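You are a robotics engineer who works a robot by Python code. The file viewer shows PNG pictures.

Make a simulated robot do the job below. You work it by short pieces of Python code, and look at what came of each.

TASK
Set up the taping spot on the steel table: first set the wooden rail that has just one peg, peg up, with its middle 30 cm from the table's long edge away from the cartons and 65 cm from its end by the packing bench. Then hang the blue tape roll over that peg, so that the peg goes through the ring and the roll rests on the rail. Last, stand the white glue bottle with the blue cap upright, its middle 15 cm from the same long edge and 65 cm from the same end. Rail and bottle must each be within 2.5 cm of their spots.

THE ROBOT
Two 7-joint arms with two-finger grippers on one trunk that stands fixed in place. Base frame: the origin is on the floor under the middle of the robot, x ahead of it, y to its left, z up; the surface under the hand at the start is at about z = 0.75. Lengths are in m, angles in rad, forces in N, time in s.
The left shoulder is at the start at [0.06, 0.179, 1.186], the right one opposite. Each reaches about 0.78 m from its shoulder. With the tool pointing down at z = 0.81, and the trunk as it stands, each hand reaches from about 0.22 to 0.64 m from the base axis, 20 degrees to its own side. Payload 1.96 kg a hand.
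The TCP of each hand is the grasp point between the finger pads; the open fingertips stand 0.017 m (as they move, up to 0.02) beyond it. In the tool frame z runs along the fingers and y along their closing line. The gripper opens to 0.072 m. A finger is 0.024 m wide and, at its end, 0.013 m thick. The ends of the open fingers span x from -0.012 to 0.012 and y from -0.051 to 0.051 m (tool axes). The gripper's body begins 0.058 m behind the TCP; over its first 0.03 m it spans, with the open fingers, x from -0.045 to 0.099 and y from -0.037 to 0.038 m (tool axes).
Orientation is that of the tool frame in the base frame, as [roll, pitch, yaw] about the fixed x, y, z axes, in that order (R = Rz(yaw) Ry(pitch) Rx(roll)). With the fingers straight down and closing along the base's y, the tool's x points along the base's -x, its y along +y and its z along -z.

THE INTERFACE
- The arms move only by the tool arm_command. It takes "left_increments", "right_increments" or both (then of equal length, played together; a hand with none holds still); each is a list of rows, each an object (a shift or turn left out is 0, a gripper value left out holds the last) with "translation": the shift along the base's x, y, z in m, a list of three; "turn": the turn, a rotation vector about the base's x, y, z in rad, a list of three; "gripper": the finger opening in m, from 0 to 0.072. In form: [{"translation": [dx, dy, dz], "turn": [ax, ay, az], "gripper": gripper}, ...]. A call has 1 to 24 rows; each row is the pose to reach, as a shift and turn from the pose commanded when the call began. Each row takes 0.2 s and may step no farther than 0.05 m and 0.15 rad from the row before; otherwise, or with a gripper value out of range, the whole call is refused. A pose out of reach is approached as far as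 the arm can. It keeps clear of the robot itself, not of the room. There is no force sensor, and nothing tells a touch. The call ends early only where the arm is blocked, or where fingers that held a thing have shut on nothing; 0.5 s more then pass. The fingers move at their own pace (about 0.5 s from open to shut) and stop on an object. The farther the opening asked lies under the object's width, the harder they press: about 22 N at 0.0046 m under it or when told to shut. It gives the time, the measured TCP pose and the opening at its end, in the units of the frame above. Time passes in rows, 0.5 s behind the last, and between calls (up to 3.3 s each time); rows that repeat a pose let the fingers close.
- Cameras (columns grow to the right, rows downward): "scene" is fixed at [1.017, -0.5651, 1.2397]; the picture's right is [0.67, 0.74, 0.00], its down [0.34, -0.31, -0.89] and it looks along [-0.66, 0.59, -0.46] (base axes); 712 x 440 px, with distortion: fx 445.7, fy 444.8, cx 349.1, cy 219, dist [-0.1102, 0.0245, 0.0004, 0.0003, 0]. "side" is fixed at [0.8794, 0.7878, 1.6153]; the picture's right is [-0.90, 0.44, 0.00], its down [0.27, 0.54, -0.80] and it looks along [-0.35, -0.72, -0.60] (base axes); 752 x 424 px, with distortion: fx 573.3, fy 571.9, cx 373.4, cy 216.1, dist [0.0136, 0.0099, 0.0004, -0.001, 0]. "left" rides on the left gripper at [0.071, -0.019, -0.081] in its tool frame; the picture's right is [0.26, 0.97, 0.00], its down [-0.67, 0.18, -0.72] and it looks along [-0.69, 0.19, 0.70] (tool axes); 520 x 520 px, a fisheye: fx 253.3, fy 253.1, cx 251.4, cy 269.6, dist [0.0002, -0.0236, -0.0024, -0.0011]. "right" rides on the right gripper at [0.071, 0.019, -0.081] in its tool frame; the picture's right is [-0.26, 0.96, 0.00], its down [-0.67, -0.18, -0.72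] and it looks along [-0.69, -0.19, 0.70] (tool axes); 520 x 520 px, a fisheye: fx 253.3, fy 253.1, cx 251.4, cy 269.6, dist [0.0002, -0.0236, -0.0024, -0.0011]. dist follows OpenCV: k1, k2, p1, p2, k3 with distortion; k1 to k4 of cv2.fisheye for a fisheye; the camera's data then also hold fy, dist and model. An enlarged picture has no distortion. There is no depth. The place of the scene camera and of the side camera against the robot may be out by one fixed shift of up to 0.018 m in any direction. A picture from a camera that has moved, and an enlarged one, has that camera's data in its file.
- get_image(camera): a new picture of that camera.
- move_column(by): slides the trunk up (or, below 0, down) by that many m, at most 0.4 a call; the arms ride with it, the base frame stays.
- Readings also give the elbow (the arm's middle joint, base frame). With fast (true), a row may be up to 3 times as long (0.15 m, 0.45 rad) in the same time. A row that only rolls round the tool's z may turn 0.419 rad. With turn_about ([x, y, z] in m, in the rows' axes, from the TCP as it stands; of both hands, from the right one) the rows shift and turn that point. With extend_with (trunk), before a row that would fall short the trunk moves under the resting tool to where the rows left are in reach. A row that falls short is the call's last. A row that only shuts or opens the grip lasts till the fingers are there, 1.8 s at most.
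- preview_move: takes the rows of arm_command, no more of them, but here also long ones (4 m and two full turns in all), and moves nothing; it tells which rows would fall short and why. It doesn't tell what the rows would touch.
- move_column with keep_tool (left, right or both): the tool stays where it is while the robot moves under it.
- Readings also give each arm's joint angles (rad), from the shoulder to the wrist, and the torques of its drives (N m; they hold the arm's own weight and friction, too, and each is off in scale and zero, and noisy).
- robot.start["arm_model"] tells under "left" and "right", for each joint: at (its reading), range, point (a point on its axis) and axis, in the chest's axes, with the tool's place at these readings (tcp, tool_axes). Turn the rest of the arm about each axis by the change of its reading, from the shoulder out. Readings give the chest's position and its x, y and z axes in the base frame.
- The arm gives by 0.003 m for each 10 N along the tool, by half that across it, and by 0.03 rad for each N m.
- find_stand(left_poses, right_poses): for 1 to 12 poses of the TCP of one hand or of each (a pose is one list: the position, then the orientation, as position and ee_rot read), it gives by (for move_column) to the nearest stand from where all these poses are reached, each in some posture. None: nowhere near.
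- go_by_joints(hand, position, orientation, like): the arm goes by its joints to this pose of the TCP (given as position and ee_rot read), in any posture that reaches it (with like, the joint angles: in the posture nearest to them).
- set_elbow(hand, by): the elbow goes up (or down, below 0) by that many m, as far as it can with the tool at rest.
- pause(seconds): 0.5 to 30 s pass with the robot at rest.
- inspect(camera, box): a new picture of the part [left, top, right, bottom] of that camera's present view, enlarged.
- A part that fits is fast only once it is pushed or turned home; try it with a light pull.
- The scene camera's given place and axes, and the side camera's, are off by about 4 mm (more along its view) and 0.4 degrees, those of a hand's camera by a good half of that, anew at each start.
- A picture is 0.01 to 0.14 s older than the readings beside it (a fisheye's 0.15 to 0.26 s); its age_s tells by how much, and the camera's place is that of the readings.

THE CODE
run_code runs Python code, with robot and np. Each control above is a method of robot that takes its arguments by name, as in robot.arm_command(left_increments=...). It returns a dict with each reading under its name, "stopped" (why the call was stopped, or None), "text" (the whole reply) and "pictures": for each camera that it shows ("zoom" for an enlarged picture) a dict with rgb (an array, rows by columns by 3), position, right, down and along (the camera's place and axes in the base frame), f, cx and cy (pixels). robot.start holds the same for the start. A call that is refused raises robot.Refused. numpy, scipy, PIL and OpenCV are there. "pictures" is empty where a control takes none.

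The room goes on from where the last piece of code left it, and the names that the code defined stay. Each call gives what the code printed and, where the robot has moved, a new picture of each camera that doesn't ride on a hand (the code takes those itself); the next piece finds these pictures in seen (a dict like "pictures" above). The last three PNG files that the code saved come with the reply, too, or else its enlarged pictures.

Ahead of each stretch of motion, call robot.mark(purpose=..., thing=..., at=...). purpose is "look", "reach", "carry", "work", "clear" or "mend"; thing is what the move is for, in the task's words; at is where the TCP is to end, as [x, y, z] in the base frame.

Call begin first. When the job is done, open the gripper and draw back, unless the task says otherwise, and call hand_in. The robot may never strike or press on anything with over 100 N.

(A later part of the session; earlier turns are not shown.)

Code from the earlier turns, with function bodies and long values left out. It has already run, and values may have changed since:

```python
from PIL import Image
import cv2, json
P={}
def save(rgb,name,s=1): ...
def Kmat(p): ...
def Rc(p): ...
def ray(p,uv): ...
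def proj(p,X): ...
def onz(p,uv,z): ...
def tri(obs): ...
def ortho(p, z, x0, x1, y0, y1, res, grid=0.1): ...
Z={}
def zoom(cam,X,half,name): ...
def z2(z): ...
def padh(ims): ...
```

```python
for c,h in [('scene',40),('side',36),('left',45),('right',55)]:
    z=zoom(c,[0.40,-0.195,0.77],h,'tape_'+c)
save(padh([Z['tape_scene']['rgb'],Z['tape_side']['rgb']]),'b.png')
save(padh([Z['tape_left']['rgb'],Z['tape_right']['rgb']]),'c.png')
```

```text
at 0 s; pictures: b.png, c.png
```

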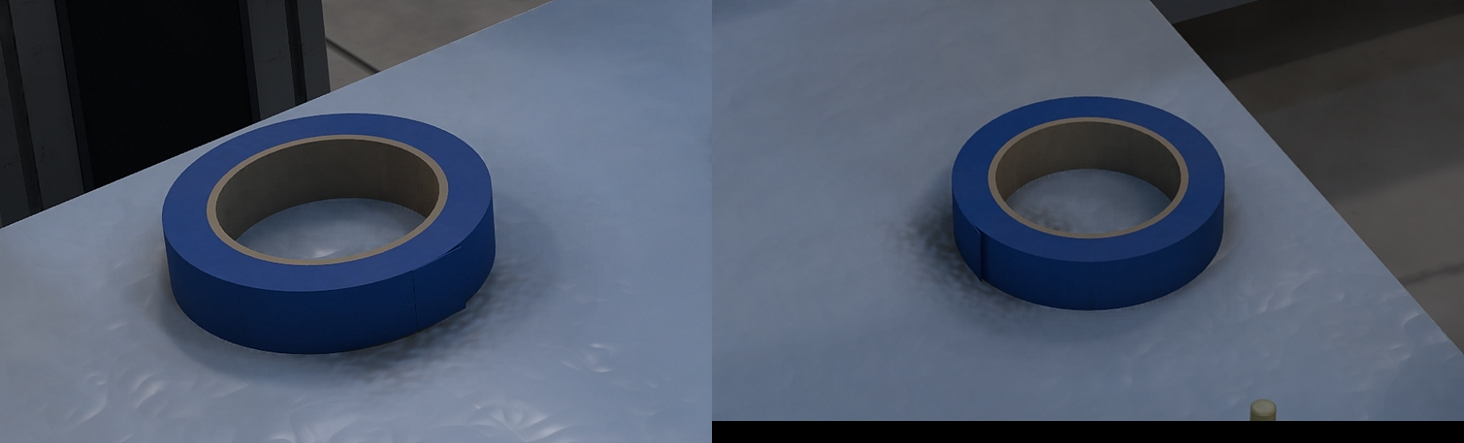

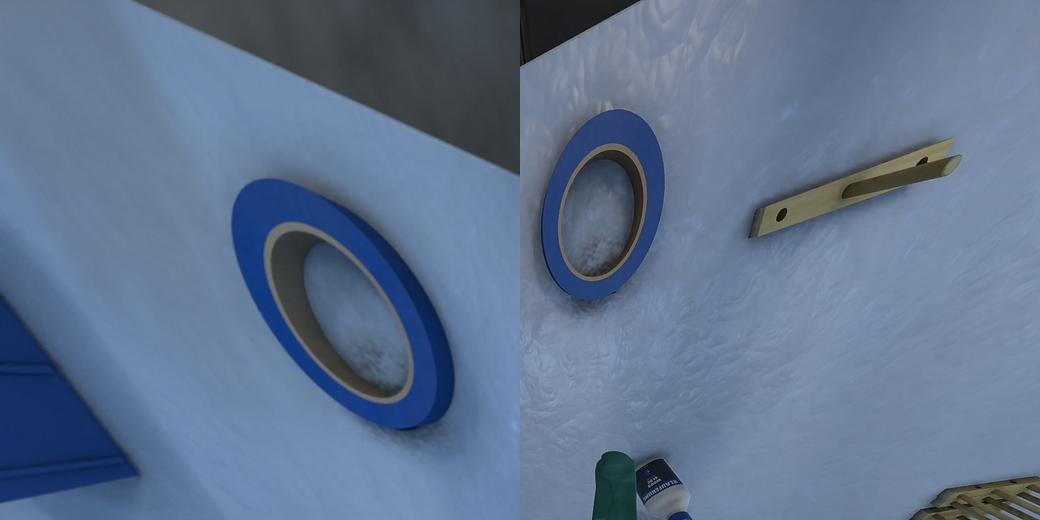

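```python
from scipy.optimize import least_squares
from scipy.spatial.transform import Rotation as Rot
def s(uv,k): return ((uv[0]+.5)/k-.5,(uv[1]+.5)/k-.5)
F={
'hA':[('rail_scene',(260,280)),('rail_side',(307.5,155)),('rail_left',(225,315)),('rail_right',(153,305))],
'hB':[('rail_scene',(432,198.5)),('rail_side',(419.5,304)),('rail_left',(407,372.5))],
'peg':[('rail_scene',(352,75)),('rail_side',(367,97)),('rail_left',(293.5,378.5)),('rail_right',(395,235))],
'c1':[('rail_scene',(247,303)),('rail_side',(272.5,142)),('rail_left',(196,326)),('rail_right',(120,335))],
'c2':[('rail_scene',(215.5,287)),('rail_side',(308,128)),('rail_left',(194,284)),('rail_right',(130,293))],
'c3':[('rail_scene',(473,194)),('rail_side',(419,337)),('rail_left',(431,398))],
'c4':[('rail_scene',(444,180)),('rail_side',(458,322)),('rail_left',(439,362)),('rail_right',(400,195))],
'b1':[('rail_scene',(247,333)),('rail_side',(273,164)),('rail_right',(106,338))],
'b3':[('rail_scene',(472,222)),('rail_side',(418,359))],
'tip':[('bot_scene',(381,61)),('bot_side',(323.5,65)),('bot_left',(260,384)),('bot_right',(287,415))],
'n1':[('rack_side',s((580,104),1.5)),('rack_right',s((391,634),2))],
'n3':[('rack_side',s((640,226),1.5)),('rack_left',s((30,585),2)),('bin_scene',s((958,790),2))],
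'f2':[('rack_side',s((404,209),1.5)),('rack_left',s((58,723),2))],
'f3':[('rack_side',s((430,274),1.5)),('rack_left',s((218,748),2)),('rack_right',s((858,743),2))],
'k1':[('bin_scene',s((868,337),2)),('bin_side',s((500,447),2)),('bin_right',s((870,963),2))],
'k2':[('bin_scene',s((287,608),2)),('bin_side',s((373,260),2)),('bin_right',s((694,1004),2))],
'k3':[('bin_scene',s((628,46),2)),('bin_side',s((1139,297),2)),('bin_right',s((513,423),2))],
'k4':[('bin_scene',s((156,204),2)),('bin_side',s((984,129),2)),('bin_right',s((245,575),2))],
}
EL=[('rail_scene',(0,221)),('rail_scene',(537,0)),('rail_side',(480,0)),('rail_side',(751,305)),('rail_left',(452,0)),('rail_left',(519,30)),('bin_right',s((1039,145),2)),('bin_right',s((540,421),2)),('bin_right',s((292,559),2)),('tape_left',(133,0)),('tape_left',(519,175)),('bin_side',s((1142,481),2)),('bin_side',s((1460,841),2)),('bin_scene',s((0,541),2))]
EE=[('rack_side',s((0,303),1.5)),('rack_side',s((900,101),1.5)),('rack_left',s((28,657),2)),('rack_left',s((391,955),2)),('rack_right',s((78,342),2)),('rack_right',s((508,783),2))]
cams=['scene','side','left','right']
def adj(z,d):
    q=dict(z); R=Rot.from_rotvec(d[3:]).as_matrix()
    q['position']=z['position']+d[:3]
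    for k in('right','down','along'): q[k]=R@z[k]
    return q
names=list(F); X0=np.array([tri([(Z[n],uv) for n,uv in F[k]])[0] for k in names])
def unpack(v): return {c:v[6*i:6*i+6] for i,c in enumerate(cams)},v[24:29],v[29:].reshape(-1,3)
def linedist(z,uv,A,B):
    d=ray(z,uv)[0]; n=np.cross(A-z['position'],B-z['position']); n/=np.linalg.norm(n); return d@n
def res(v):
    D,T,X=unpack(v); r=[]
    ZZ={n:adj(z,D[z['cam']]) for n,z in Z.items() if 'cam' in z}
    for k,x in zip(names,X):
        for n,uv in F[k]:
            z=ZZ[n]; d=ray(z,uv)[0]; r+=list(np.cross(d,x-z['position'])/(0.0012 if k[0]=='k' else 0.0005))
    zt,xe,ax,ye,ay=T
    for n,uv in EL: r.append(linedist(ZZ[n],uv,np.array([xe,0,zt]),np.array([xe+ax,1,zt]))/0.001)
    for n,uv in EE: r.append(linedist(ZZ[n],uv,np.array([0.5,ye,zt]),np.array([1.5,ye+ay,zt]))/0.001)
    r.append((ax+ay)/0.0005)
    for k in('b1','b3'): r.append((X[names.index(k)][2]-zt)/0.0005)
    for k in('n1','n3','f2','f3'): r.append((X[names.index(k)][2]-X[names.index('peg')][2])/0.001)
    for c in cams:
        fx=c in('scene','side')
        r+=list(D[c][:3]/(0.011 if fx else 0.002))+list(D[c][3:]/(0.006 if fx else 0.0035))
    return np.array(r)
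sol=least_squares(res,np.r_[np.zeros(24),0.75,0.3,0,-0.71,0,X0.ravel()],x_scale=0.01)
D,T,X=unpack(sol.x); np.set_printoptions(precision=4,suppress=True)
print(sol.cost,len(sol.fun),np.abs(sol.fun).max()); print(D); print(T, np.sqrt(np.diag(np.linalg.inv(sol.jac.T@sol.jac)))[24:29])
PT=dict(zip(names,X))
for k in PT: print(k,PT[k])
```

```text
22.41700092286728 222 1.9287302750916038
{'scene': array([ 0.0036,  0.0028, -0.0101, -0.0027,  0.0055, -0.0116]), 'side': array([-0.0024, -0.0017, -0.0102,  0.0048,  0.0028,  0.0024]), 'left': array([ 0.0028,  0.0009, -0.0013, -0.0011, -0.0015,  0.0044]), 'right': array([-0.0029, -0.0009,  0.002 , -0.003 , -0.0001,  0.0015])}
[ 0.7503  0.3022 -0.0016 -0.6986  0.0016] [0.0028 0.0017 0.0023 0.0042 0.0023]
hA [ 0.4419 -0.0227  0.7654]
hB [0.4417 0.0833 0.7652]
peg [0.4418 0.0304 0.8431]
c1 [ 0.4516 -0.0388  0.7648]
c2 [ 0.4324 -0.0395  0.7646]
c3 [0.4512 0.1004 0.765 ]
c4 [0.4322 0.1005 0.7651]
b1 [ 0.4515 -0.0389  0.7503]
b3 [0.451  0.1001 0.7506]
tip [ 0.7269 -0.1146  0.9255]
n1 [ 0.7008 -0.592   0.8432]
n3 [ 0.701  -0.4866  0.8425]
f2 [ 0.7825 -0.5392  0.8432]
f3 [ 0.7825 -0.486   0.843 ]
k1 [ 0.5659 -0.4469  0.8744]
k2 [ 0.5659 -0.5923  0.8726]
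k3 [ 0.3366 -0.4477  0.8746]
k4 [ 0.3345 -0.5935  0.8723]
at 0 s; pictures: none, as the robot has not moved
```

```python
A={n:adj(z,D[z['cam']]) for n,z in Z.items()}
# tape: extreme points of the top outer ellipse and inner ellipse
obs={'tape_scene':([(162,218),(492,190),(345,113),(305,292)],[(216,212),(440,190),(345,139),(315,259)],[(305,354)]),
'tape_side':([(240,182),(513,176),(376,96),(376,262)],[(284,178),(470,175),(376,121),(376,233)],[(376,310)]),
'tape_left':([(232,222),(270,178),(437,378),(398,429)],[(271,257),(294,231),(408,362),(385,398)],[]),
'tape_right':([(21,225),(97,109),(144,180),(66,300)],[(43,222),(90,149),(123,195),(73,277)],[])}
def rt(v):
    r=[]
    for n,(o,i,b) in obs.items():
        r+=list(np.linalg.norm(onz(A[n],o,v[2])[:,:2]-v[:2],axis=1)-v[3])
        r+=list(np.linalg.norm(onz(A[n],i,v[2])[:,:2]-v[:2],axis=1)-v[4])
        if b: r+=list(np.linalg.norm(onz(A[n],b,0.7503)[:,:2]-v[:2],axis=1)-v[3])
    return r
st=least_squares(rt,[0.4,-0.19,0.774,0.055,0.038]);print(st.x,np.abs(st.fun).max())
# bottle profile
def prof(n,uvs,c=PT['tip']):
    z=A[n]; h=c[:2]-z['position'][:2]; h/=np.linalg.norm(h)
    for uv in uvs:
        d=ray(z,uv)[0]; t=((c[:2]-z['position'][:2])@h)/(d[:2]@h); X=z['position']+t*d
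        print(n,uv,'lat %.4f z %.4f'%((X[:2]-c[:2])@[h[1],-h[0]],X[2]))
prof('bot_scene',[(345,108),(407,113),(343,135),(404,140),(339,155),(402,158),(323,200),(409,205),(310,350),(388,362)])
prof('bot_side',[(301,113),(363,107),(304,140),(367,134),(285,190),(412,205),(310,335),(432,345)])
print(onz(A['bot_side'],[(312,340),(330,357),(360,370),(390,375),(415,368),(431,350)],0.752))
print(onz(A['bot_scene'],[(311,365),(325,380),(350,386),(372,382),(386,367)],0.752))
print(onz(A['bot_right'],[(128,203),(150,187),(175,176),(195,174),(205,179)],0.752))
zoom('scene',[0.4864,-0.2996,1.11],65,'hand_scene');zoom('side',[0.41,0.10,1.13],65,'hand_side');zoom('scene',[0.41,0.10,1.13],45,'hand_scene2')
```

```text
[ 0.4001 -0.1945  0.7752  0.0561  0.0379] 0.0016549460950522135
bot_scene (345, 108) lat -0.0143 z 0.8973
bot_scene (407, 113) lat 0.0148 z 0.8989
bot_scene (343, 135) lat -0.0140 z 0.8818
bot_scene (404, 140) lat 0.0149 z 0.8835
bot_scene (339, 155) lat -0.0150 z 0.8699
bot_scene (402, 158) lat 0.0150 z 0.8730
bot_scene (323, 200) lat -0.0207 z 0.8417
bot_scene (409, 205) lat 0.0212 z 0.8460
bot_scene (310, 350) lat -0.0202 z 0.7424
bot_scene (388, 362) lat 0.0210 z 0.7431
bot_side (301, 113) lat -0.0139 z 0.9003
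bot_side (363, 107) lat 0.0143 z 0.8975
bot_side (304, 140) lat -0.0148 z 0.8843
bot_side (367, 134) lat 0.0141 z 0.8812
bot_side (285, 190) lat -0.0276 z 0.8565
bot_side (412, 205) lat 0.0296 z 0.8330
bot_side (310, 335) lat -0.0293 z 0.7618
bot_side (432, 345) lat 0.0287 z 0.7388
[[ 0.7544 -0.126   0.752 ]
 [ 0.7495 -0.1102  0.752 ]
 [ 0.7386 -0.0948  0.752 ]
 [ 0.7263 -0.085   0.752 ]
 [ 0.7137 -0.0843  0.752 ]
 [ 0.7028 -0.093   0.752 ]]
[[ 0.7235 -0.1426  0.752 ]
 [ 0.7352 -0.1458  0.752 ]
 [ 0.7466 -0.1398  0.752 ]
 [ 0.7525 -0.1293  0.752 ]
 [ 0.7509 -0.1152  0.752 ]]
[[ 0.7148 -0.1324  0.752 ]
 [ 0.706  -0.1198  0.752 ]
 [ 0.7017 -0.1054  0.752 ]
 [ 0.7035 -0.0935  0.752 ]
 [ 0.7089 -0.0869  0.752 ]]
at 0 s; pictures: 024_zoom.png, 025_zoom.png, 026_zoom.png
```

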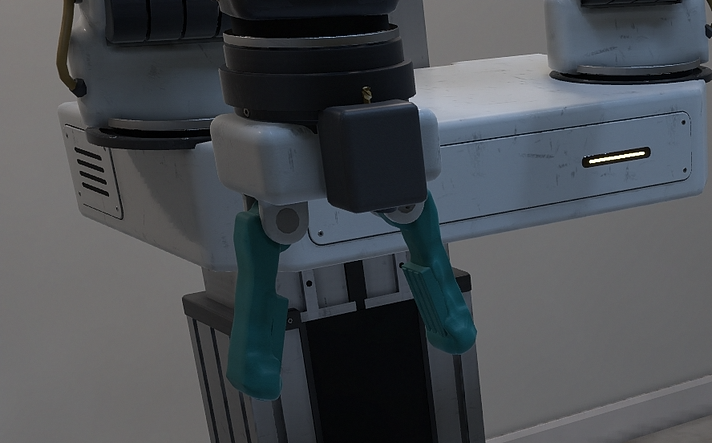

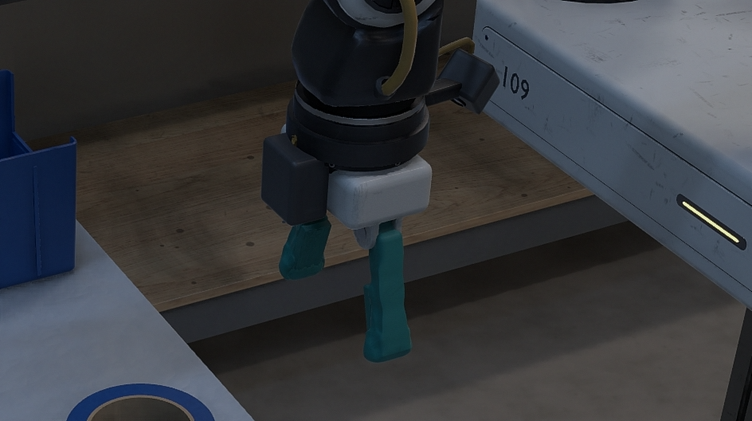

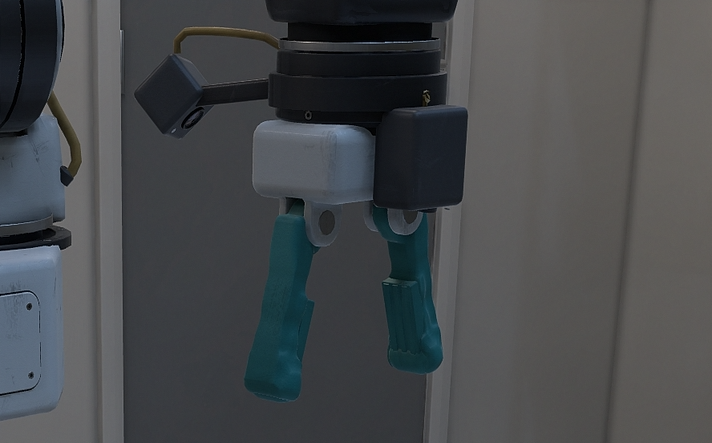

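```python
from math import comb
R0=Rot.from_matrix(np.diag([-1.,1,-1]))
def ori(head,tilt): return Rot.from_euler('z',head,degrees=True)*Rot.from_euler('y',-tilt,degrees=True)*R0
CMD={h:[np.array(robot.start[h+'_position']),Rot.from_euler('xyz',robot.start[h+'_ee_rot']),0.072] for h in('left','right')}
def plan(h,ctrl,R1=None,g=None,n=None,step=0.035,rot=(0,1),gat=0.0):
    p0,Ra,g0=CMD[h]; R1=Ra if R1 is None else R1
    C=np.array([p0]+[np.array(c,float) for c in ctrl]); k=len(C)-1
    t=np.linspace(0,1,400); B=sum(comb(k,i)*((1-t)**(k-i)*t**i)[:,None]*C[i] for i in range(k+1))
    L=np.r_[0,np.cumsum(np.linalg.norm(np.diff(B,axis=0),axis=1))]; rv=(R1*Ra.inv()).as_rotvec()
    if n is None: n=int(max(3,np.ceil(1.5*L[-1]/step),np.ceil(1.5*np.linalg.norm(rv)/(rot[1]-rot[0])/0.125)))
    assert n<=24,n
    rows=[]
    for i in range(1,n+1):
        u=i/n; u=u*u*(3-2*u)
        p=np.array([np.interp(u*L[-1],L,B[:,j]) for j in range(3)])
        w=np.clip((u-rot[0])/(rot[1]-rot[0]),0,1)
        row={'translation':[float(x) for x in p-p0],'turn':[float(x) for x in rv*w]}
        if g is not None and u>=gat: row['gripper']=g
        rows.append(row)
    return rows,[C[-1],R1,g0 if g is None else g]
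def rep(r,h):
    print('t',r['clock'],'stopped',r['stopped'],'pos',r[h+'_position'],'cmd',CMD[h][0],'w',r[h+'_width'],'roterr',(Rot.from_euler('xyz',r[h+'_ee_rot'])*CMD[h][1].inv()).as_rotvec(),'\n q',r[h+'_joint angles'],'tau',r[h+'_joint torques'],'chest',r['chest position'])
def go(h,ctrl,**k):
    rows,end=plan(h,ctrl,**k); r=robot.arm_command(**{h+'_increments':rows}); CMD[h]=end; rep(r,h)
    if r['stopped']: print(r['text']); raise RuntimeError('stopped')
    return r
def grip(h,g):
    r=robot.arm_command(**{h+'_increments':[{'gripper':g}]}); CMD[h][2]=g; rep(r,h); return r
def prev(h,poses):
    p0,Ra,_=CMD[h]
    rows=[{'translation':[float(x) for x in np.array(p)-p0],'turn':[float(x) for x in (R*Ra.inv()).as_rotvec()]} for p,R in poses]
    print(robot.preview_move(**{h+'_increments':rows})['text'])
RL=ori(-20,30); zL=RL.apply([0,0,1]); print(zL,RL.apply([0,1,0]))
gL=np.array([0.4418,0.0304,0.805]); tL=np.array([0.6015,-0.049,0.805])
prev('left',[(gL-0.08*zL,RL),(gL,RL),(gL+[0,0,.04],RL),(tL+[0,0,.04],RL),(tL,RL),(tL-0.08*zL,RL),([0.44,0.17,0.98],RL)])
RT=ori(0,28); zT=RT.apply([0,0,1]); gT=np.array([0.4001,-0.1945-0.047,0.777]); tT=np.array([0.6015,-0.096,0.792])
RB=ori(6,55); zB=RB.apply([0,0,1]); gB=np.array([0.727,-0.1146,0.891]); tB=np.array([0.4515,-0.049,0.891]); RB2=ori(18,55)
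prev('right',[(gT+[0,0,.07],RT),(gT,RT),(gT+[0,0,.12],RT),(tT+[0,0,.11],RT),(tT,RT),(tT+[0,0,.12],RT),(gB-0.07*zB,RB),(gB,RB),(gB+[0,0,.11],RB),(tB+[0,0,.11],RB2),(tB,RB2),(tB-0.07*RB2.apply([0,0,1]),RB2),([0.40,-0.2,1.0],ori(0,35))])
```

```text
[ 0.4698 -0.171  -0.866 ] [0.342  0.9397 0.    ]
every row is in reach
right hand would fall short: row 13 (row 13: joint 4 at its end (1 is at the shoulder); short by 0.121 m and 0.367 rad; the last pose is in reach with the trunk moved by 0.05 m; with extend_with the robot looks for a place from which the rows are in reach)
at 0 s; pictures: scene, side
```

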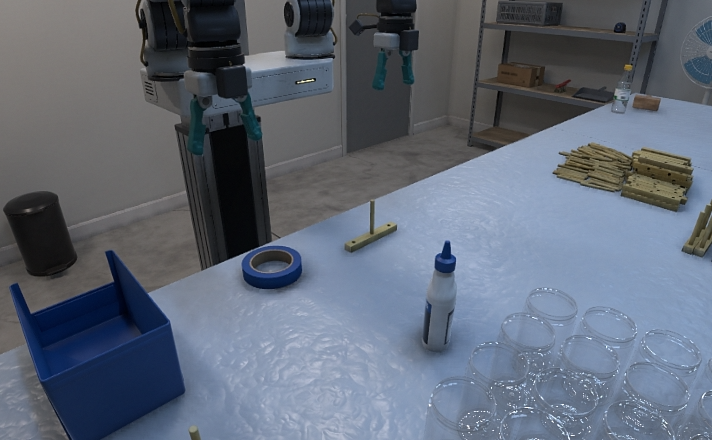

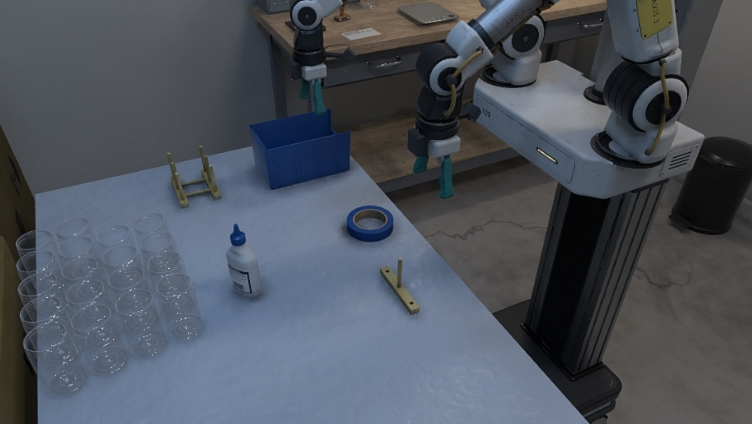

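```python
robot.mark(purpose='reach',thing='wooden rail with one peg',at=[float(x) for x in gL])
r=go('left',[gL-0.06*zL+[0,0.015,0.07],gL-0.06*zL],R1=RL,g=0.04)
DT={}
for h in('left','right'):
    Rs=Rot.from_euler('xyz',robot.start[h+'_ee_rot']); DT[h]=np.r_[Rs.inv().apply(D[h][:3]),Rs.inv().apply(D[h][3:])]
def corr(p,c):
    if c in('scene','side'): return adj(p,D[c])
    R=CMD[c][1]; return adj(p,np.r_[R.apply(DT[c][:3]),R.apply(DT[c][3:])])
def shot(c):
    p=robot.get_image(camera=c)['pictures'][c]; P[c]=p; return corr(p,c)
def zshot(c,X,half):
    if c in('left','right'): shot(c)
    return corr(zoom(c,X,half,'tmp'),c)
def marks(p,pts,k=1):
    im=cv2.resize(p['rgb'],None,fx=k,fy=k,interpolation=cv2.INTER_CUBIC)
    for u in proj(p,pts): cv2.drawMarker(im,tuple(int(round(x)) for x in (u+.5)*k-.5),(255,0,0),cv2.MARKER_CROSS,7,1)
    return im
pts=[PT[k] for k in('hA','hB','peg','c1','c2','c3','c4')]+[gL,r['left_position']]
pl=shot('left'); save(marks(pl,pts,2),'a.png')
z1=zshot('scene',gL+[0,0,.03],60);z2_=zshot('side',gL+[0,0,.03],60)
save(padh([marks(z1,pts),marks(z2_,pts)]),'b.png')
```

```text
t 3.2 stopped None pos [0.4127, 0.0413, 0.8588] cmd [0.4136 0.0407 0.857 ] w 0.0402 roterr [-0.0003  0.0007  0.0032] 
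 q [-0.461, 0.876, -0.075, 2.208, -0.038, -0.468, 0.12] tau [0.1, -11.39, -0.74, -1.68, -0.05, -0.64, 0.13] chest [0.0024, -0.0012, 1.1855]
at 3 s; pictures: scene, side, a.png, b.png
```

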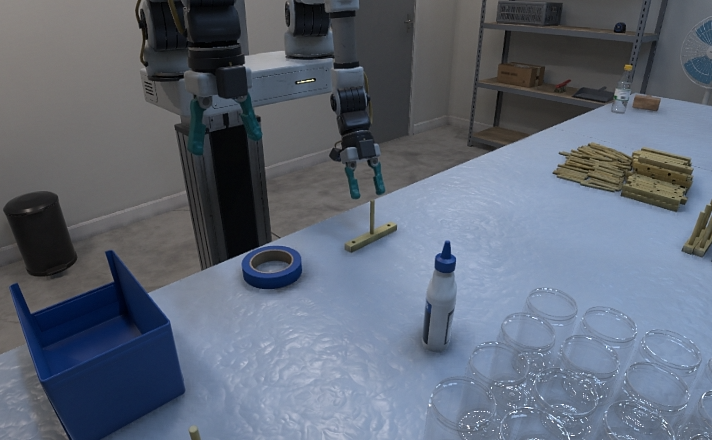

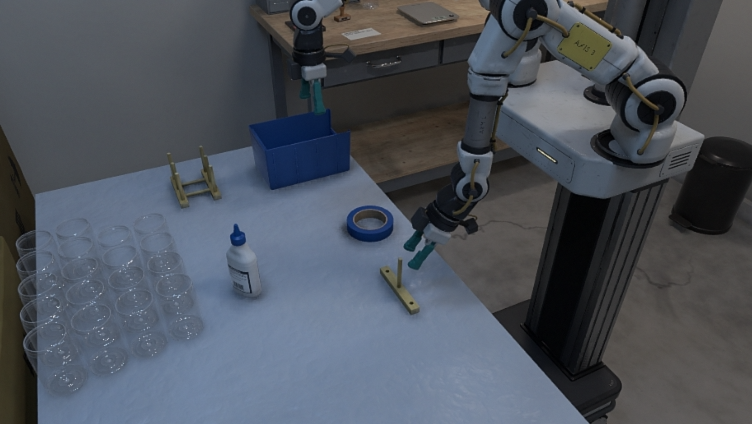

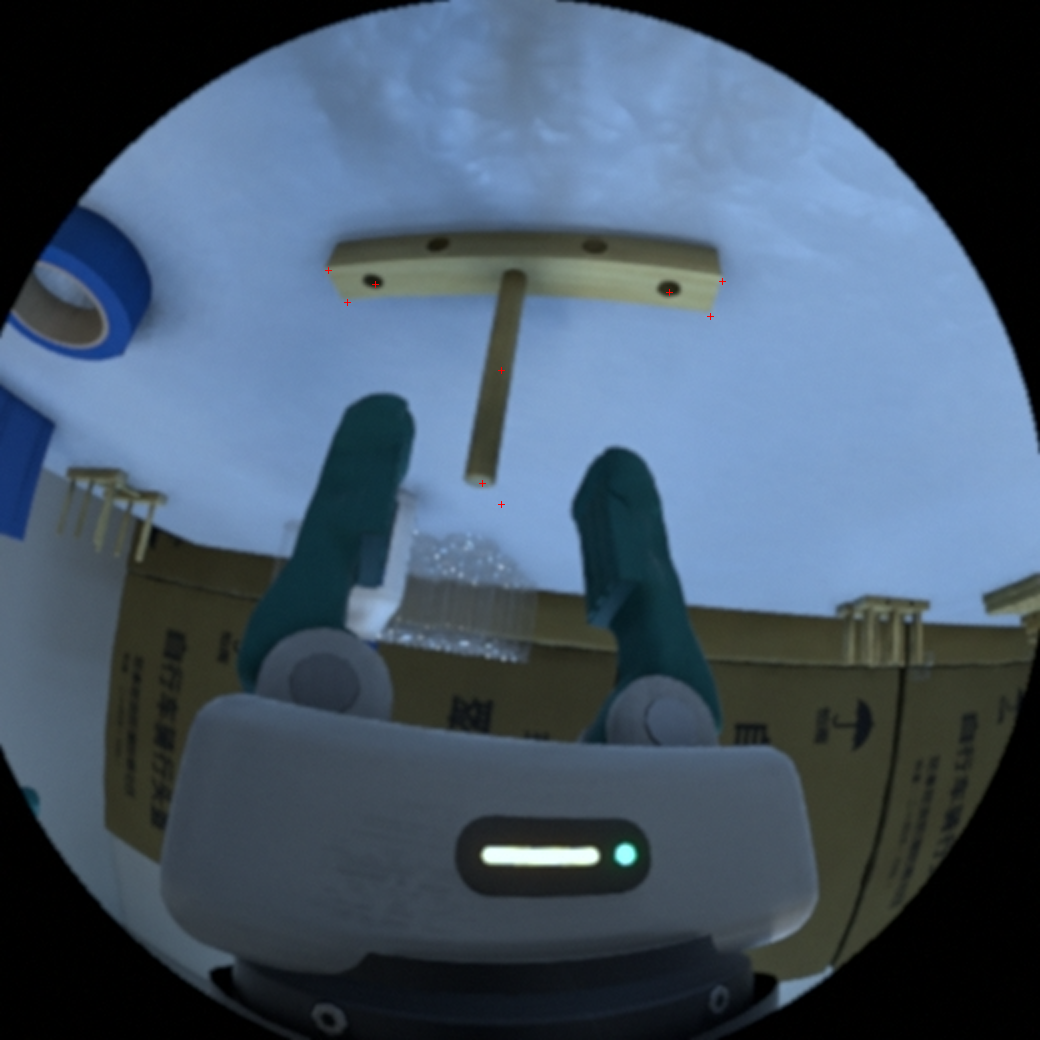

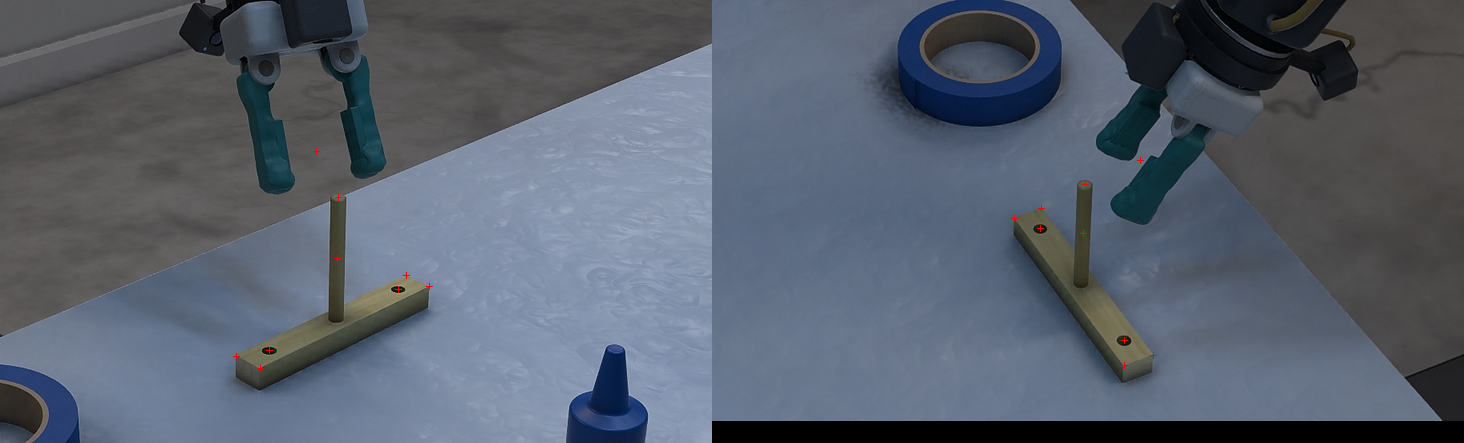

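```python
gL=np.array([0.4412,0.0301,0.805])
go('left',[gL],n=4)
r=grip('left',0.0)
assert 0.004<r['left_width']<0.016
zgrip=r['left_position'][2]
robot.mark(purpose='carry',thing='wooden rail with one peg',at=[float(x) for x in tL])
r=go('left',[gL+[0,0,0.06],tL+[0,0,0.06],tL+[0,0,0.015]],n=10)
d=tL+[0,0,0.015]-gL
pts=[PT[k]+d for k in('hA','hB','peg','c1','c2','c3','c4')]
pl=shot('left'); save(marks(pl,pts,2),'a.png')
z1=zshot('scene',tL,60);z2_=zshot('side',tL,60)
save(padh([marks(z1,pts),marks(z2_,pts)]),'b.png')
```

```text
t 4.4 stopped None pos [0.4394, 0.0279, 0.8067] cmd [0.4412 0.0301 0.805 ] w 0.0402 roterr [-0.0003  0.0007  0.0032] 
 q [-0.45, 1.1, -0.065, 1.974, -0.03, -0.454, 0.12] tau [0.08, -13.49, -0.42, -1.39, -0.02, -0.6, 0.12] chest [0.0027, -0.0013, 1.1855]
t 5.4 stopped None pos [0.4395, 0.0279, 0.8071] cmd [0.4412 0.0301 0.805 ] w 0.0 roterr [0.0022 0.002  0.0013] 
 q [-0.45, 1.098, -0.065, 1.974, -0.03, -0.452, 0.12] tau [-0.28, -12.92, -0.5, -1.85, -0.02, -0.49, 0.09] chest [0.0026, -0.0013, 1.1855]
Traceback (most recent call last):
  File "code12", line 5, in <module>
    assert 0.004<r['left_width']<0.016
           ^^^^^^^^^^^^^^^^^^^^^^^^^^^
AssertionError
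at 6 s; pictures: scene, side
```

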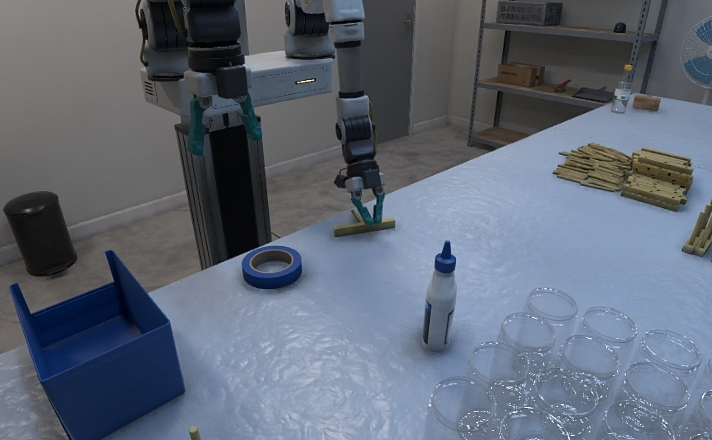

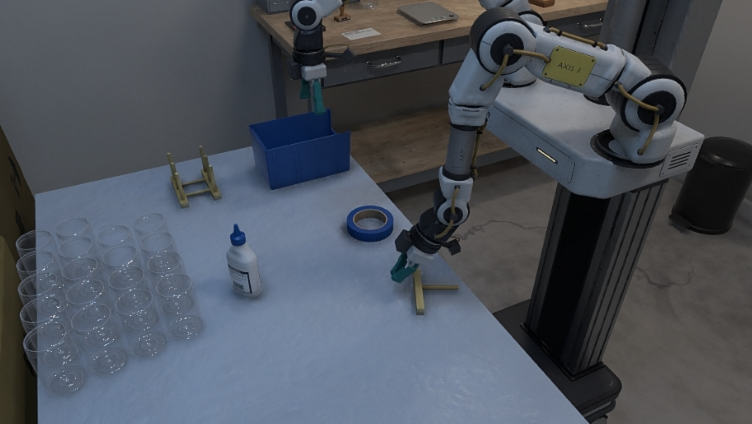

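```python
c0=[0.41,0.04,0.78]
pl=shot('left'); save(pl['rgb'],'a.png',2)
M={}
M['scene']=zshot('scene',c0,36);M['side']=zshot('side',c0,36)
save(M['scene']['rgb'],'b.png',2);save(M['side']['rgb'],'c.png',2)
```

```text
at 6 s; pictures: a.png, b.png, c.png
```

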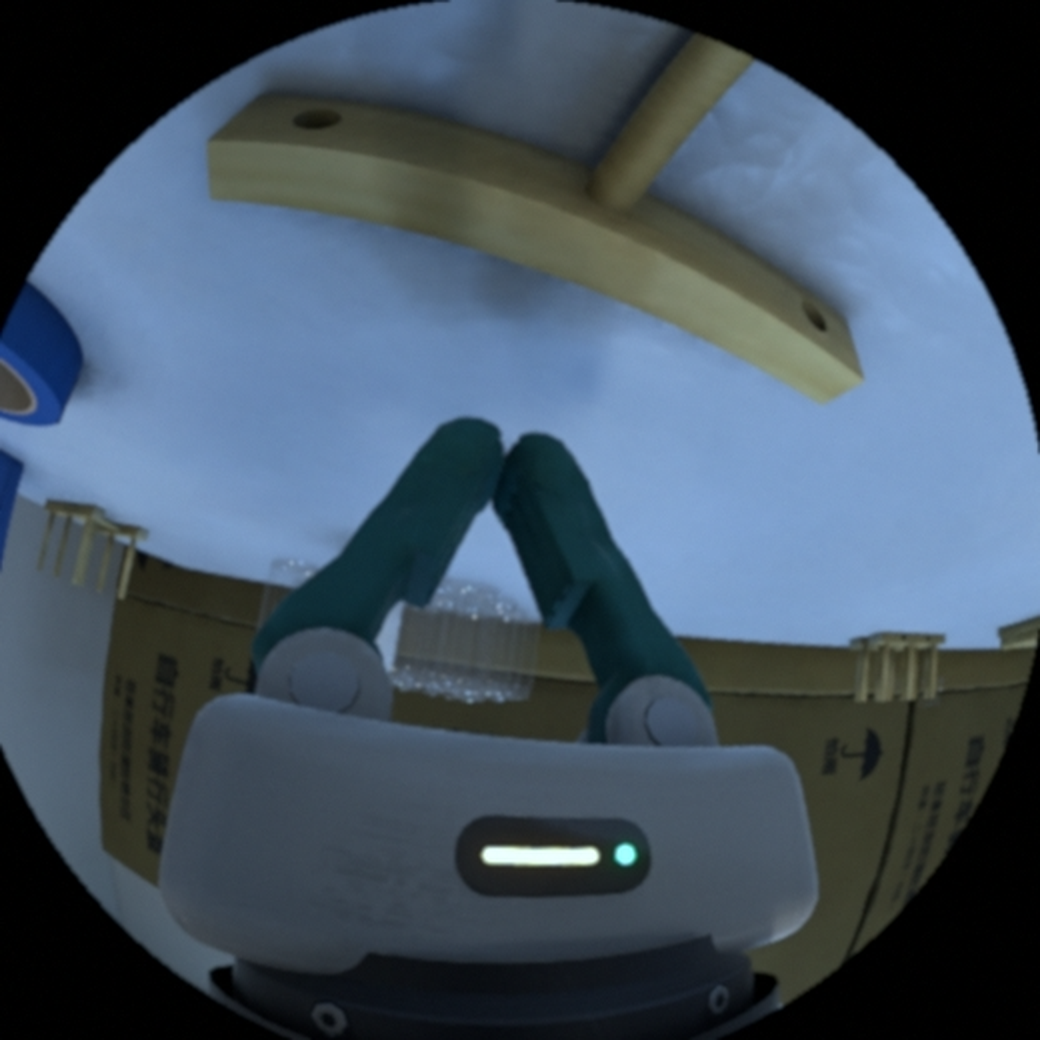

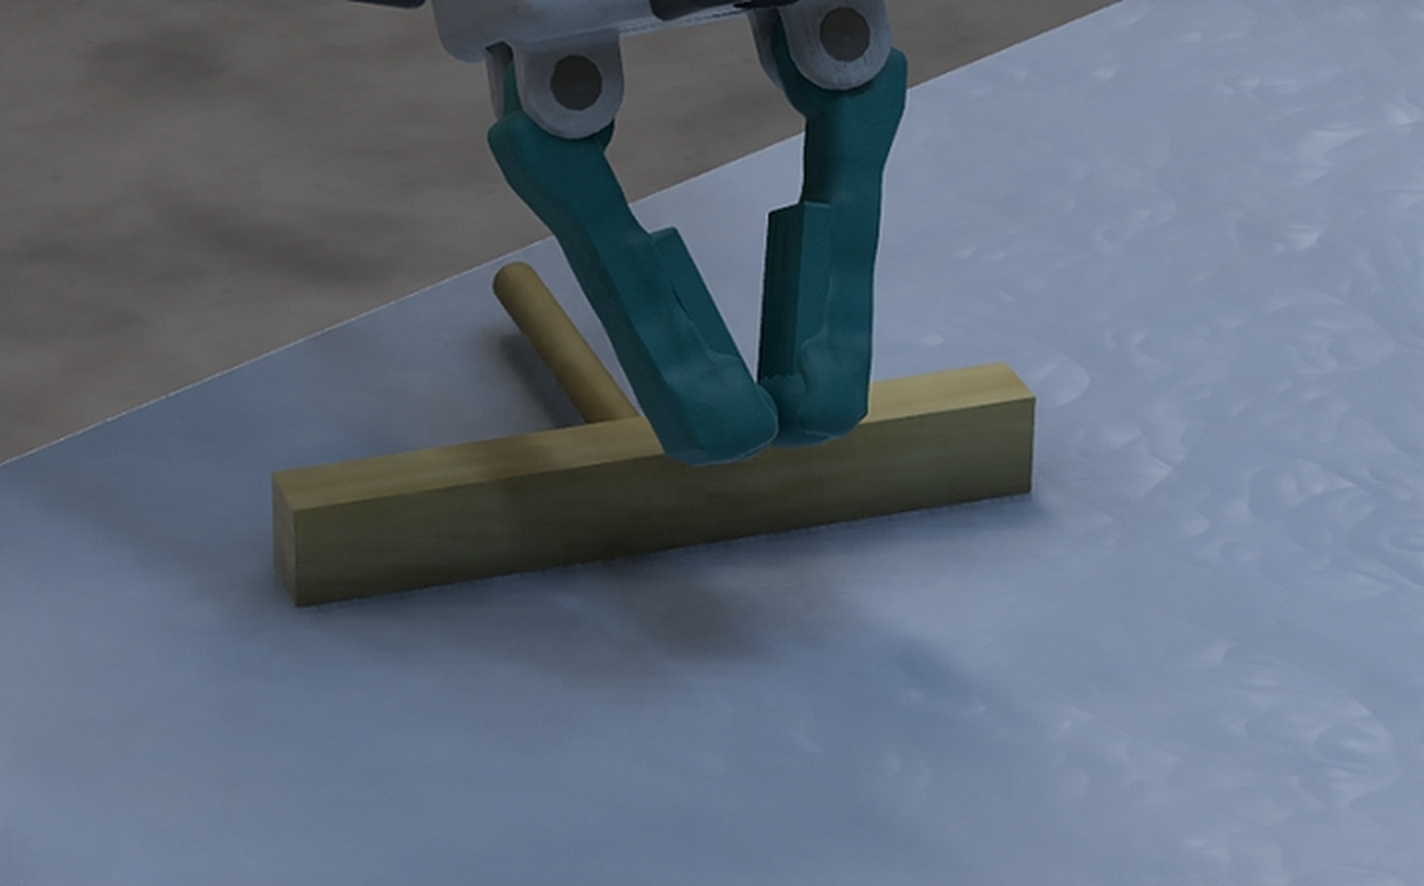

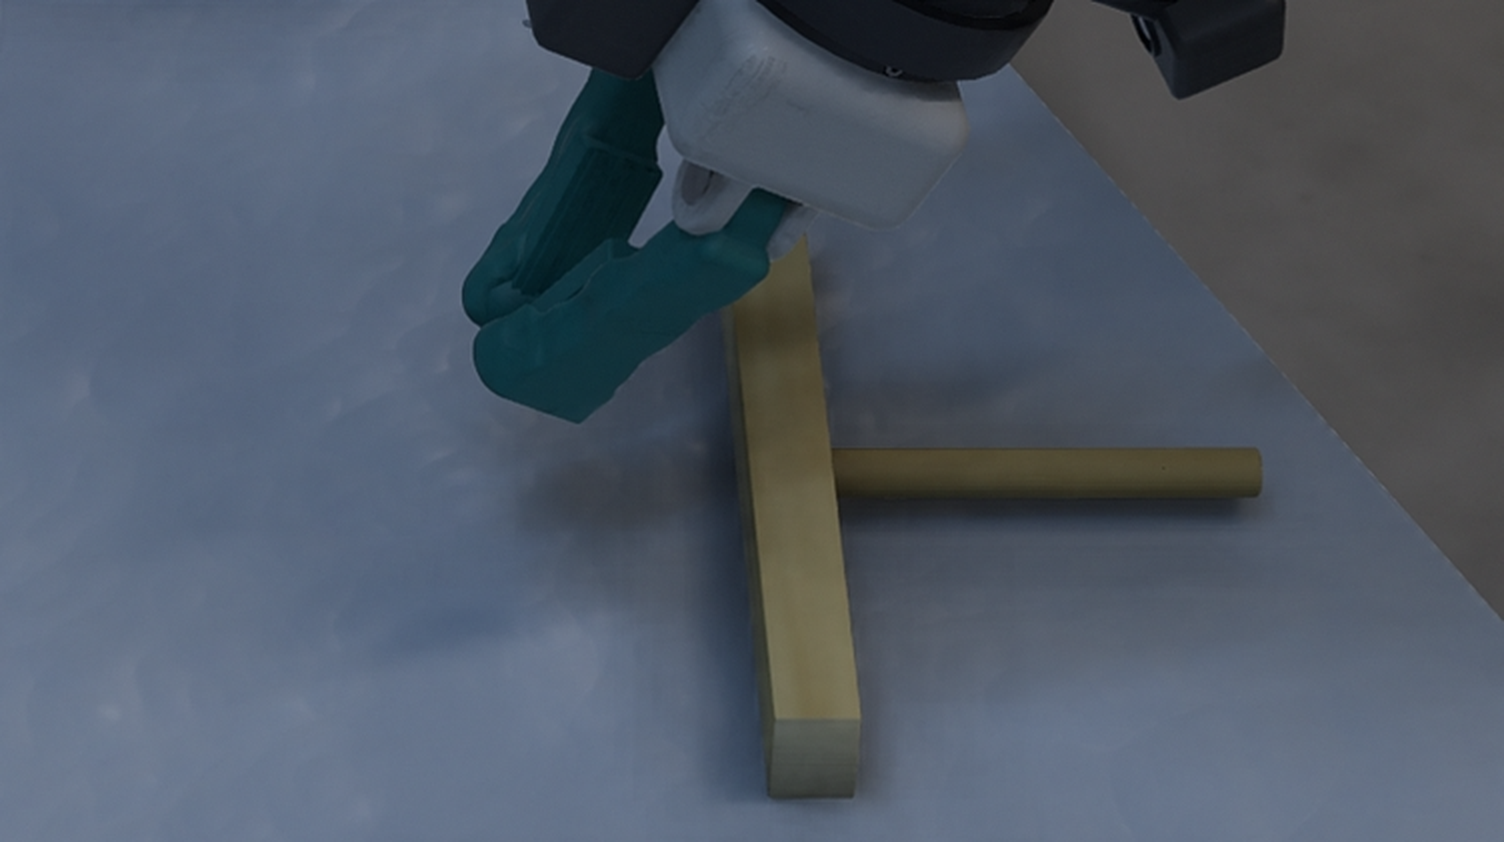

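```python
M['left']=pl
def T3(**o): return tri([(M[c],s(uv,2)) for c,uv in o.items()])
Q={}
Q['+y top bottomface']=T3(scene=(1035,397),side=(774,719),left=(824,404))
Q['+y top pegface']=T3(scene=(1004,362),side=(860,719),left=(863,379))
Q['+y low bottomface']=T3(scene=(1031,491),side=(768,796))
Q['-y top bottomface']=T3(scene=(294,510),left=(211,198))
Q['-y top pegface']=T3(scene=(272,473),side=(806,236),left=(208,141))
Q['pegtip']=T3(scene=(512,281),side=(1259,472))
for k,v in Q.items(): print(k,v)
rr=robot.get_image(camera='left'); print(rr.get('left_position'),rr.get('left_ee_rot'))
tcp=np.array(r['left_position']); Rt=Rot.from_euler('xyz',r['left_ee_rot'])
# view of the fingers projected on tool planes
def toolview(p,x,tcp,Rt,res=0.0001):
    ys=np.arange(-0.03,0.03,res);zs=np.arange(-0.04,0.03,res); ZZ,YY=np.meshgrid(zs,ys,indexing='ij')
    uv=proj(p,tcp+Rt.apply(np.c_[np.full(YY.size,x),YY.ravel(),ZZ.ravel()])).reshape(len(zs),len(ys),2).astype(np.float32)
    im=np.clip(cv2.remap(p['rgb'],uv[...,0],uv[...,1],cv2.INTER_CUBIC)*1.8,0,255).astype(np.uint8)
    for g in range(0,700,100): im[g,::5]=(255,255,0); cv2.putText(im,'%d'%(g/10-40),(2,g+12),0,0.4,(255,0,0))
    for g in range(0,600,100): im[::5,g]=(255,255,0)
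    return im
zf=zshot('left',tcp,75)
save(padh([toolview(zf,0.010,tcp,Rt),toolview(M['scene'],-0.010,tcp,Rt)]),'a.png')
save(np.clip(zf['rgb']*1.8,0,255).astype(np.uint8),'b.png',2)
```

```text
+y top bottomface (array([0.4411, 0.1059, 0.77  ]), [0.0004, 0.0007, 0.0008])
+y top pegface (array([0.4278, 0.1117, 0.7697]), [0.0002, 0.0004, 0.0003])
+y low bottomface (array([0.4415, 0.1051, 0.7508]), [0.0, 0.0])
-y top bottomface (array([ 0.3807, -0.0217,  0.7703]), [0.0011, 0.0011])
-y top pegface (array([ 0.3676, -0.0124,  0.7662]), [0.0027, 0.0075, 0.0055])
pegtip (array([0.327 , 0.082 , 0.7599]), [0.0003, 0.0003])
None None
at 6 s; pictures: a.png, b.png
```

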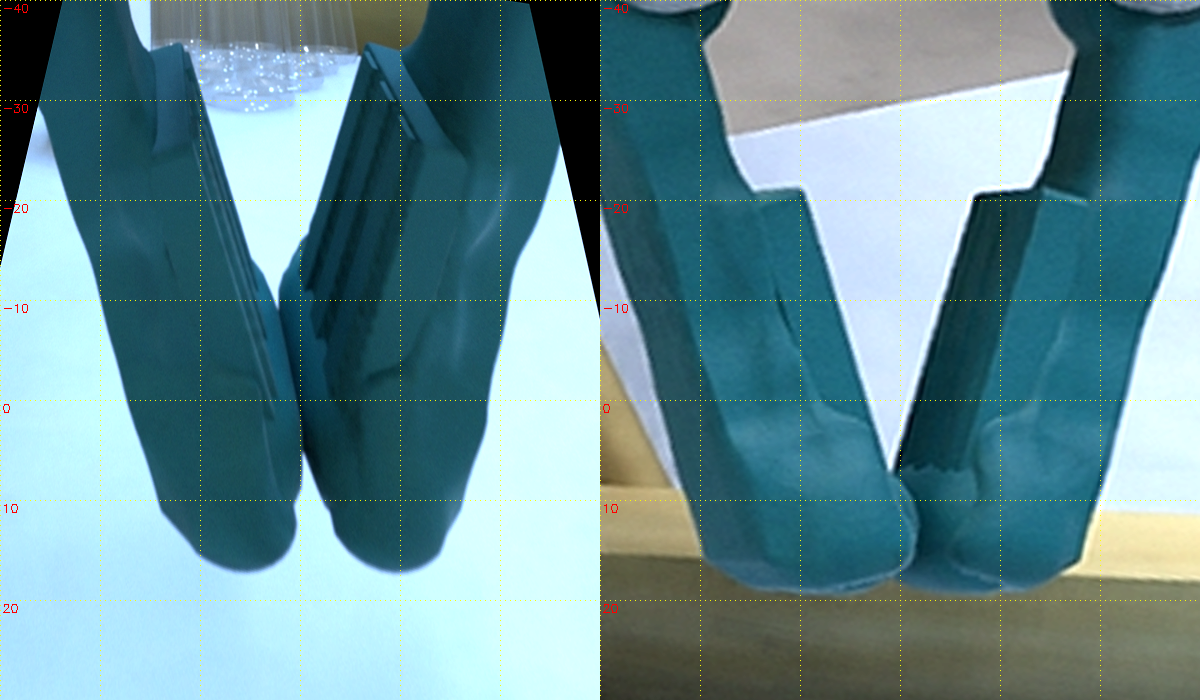

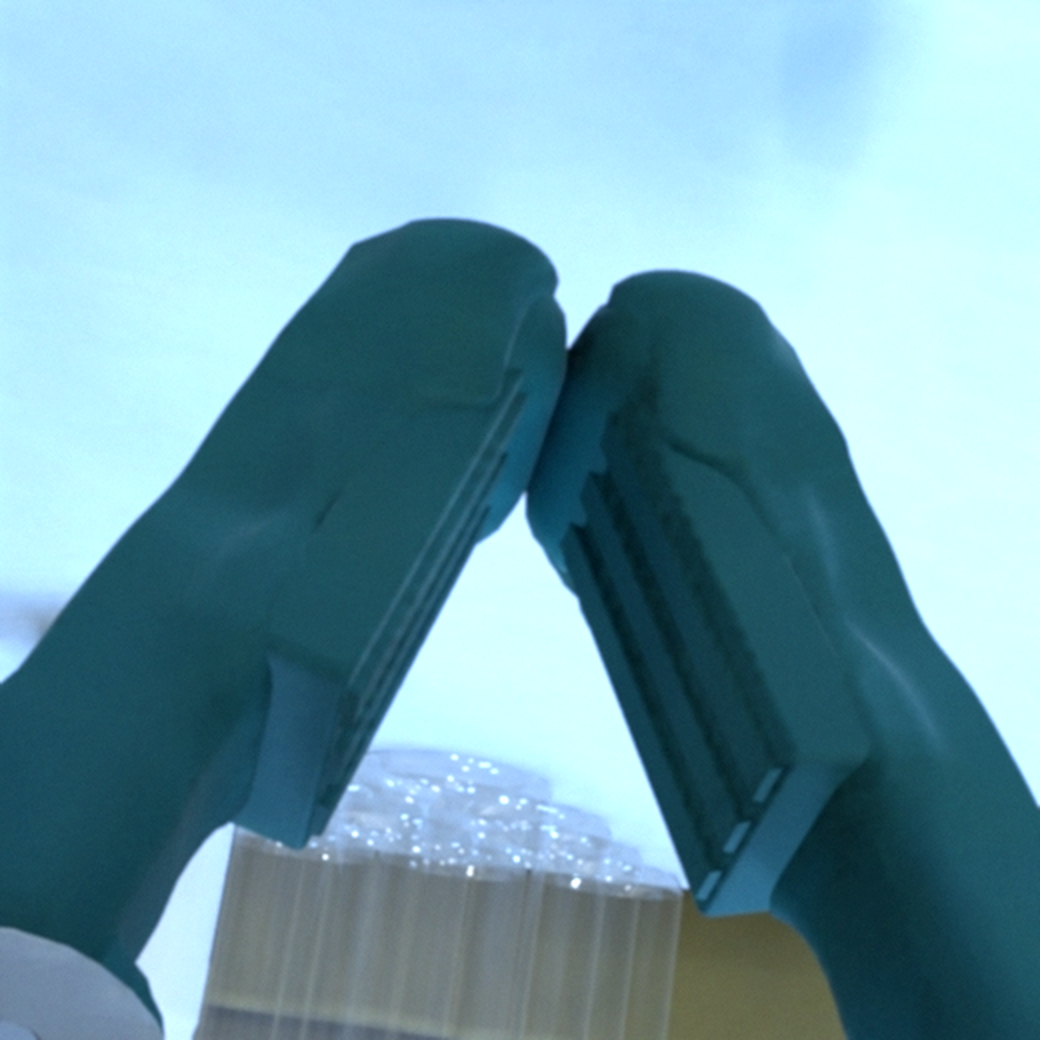

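```python
E=np.array([0.4110,0.0419,0.7503]); u=np.array([0.327-0.4110,0.082-0.0419,0]); u/=np.linalg.norm(u)
head=np.degrees(np.arctan2(-u[1],-u[0])); RM=ori(head,0); gM=E+0.074*u+[0,0,0.0205]; print(head,gM)
robot.mark(purpose='mend',thing='wooden rail with one peg',at=[float(x) for x in gM])
r=go('left',[(CMD['left'][0]+gM)/2+[0,0,0.045],gM+[0,0,0.022]],R1=RM,g=0.028,n=7)
def views(h,r,c,pts=(),half=30,hh=90):
    tcp=np.array(r[h+'_position']); pts=list(pts)+[tcp]
    M[h]=zshot(h,tcp+CMD[h][1].apply([0,0,0.02]),hh); M['scene']=zshot('scene',c,half); M['side']=zshot('side',c,half)
    save(padh([marks(M[h],pts),marks(corr(P[h],h),pts)]),'a.png'); save(marks(M['scene'],pts,2),'b.png'); save(marks(M['side'],pts,2),'c.png')
views('left',r,E+0.04*u+[0,0,0.02],[E+k*u+[0,0,0.01] for k in(0.015,0.074,0.093)])
```

```text
-25.518920627341636 [0.3442 0.0738 0.7708]
t 7.4 stopped None pos [0.3435, 0.074, 0.7939] cmd [0.3442 0.0738 0.7928] w 0.0281 roterr [ 0.0012  0.0039 -0.0012] 
 q [-0.339, 1.037, 0.01, 2.056, -0.173, 0.051, 0.072] tau [-0.51, -12.45, -0.13, -1.12, 0.07, 0.14, 0.18] chest [0.0026, -0.0011, 1.1855]
at 7 s; pictures: scene, side, a.png, b.png, c.png
```

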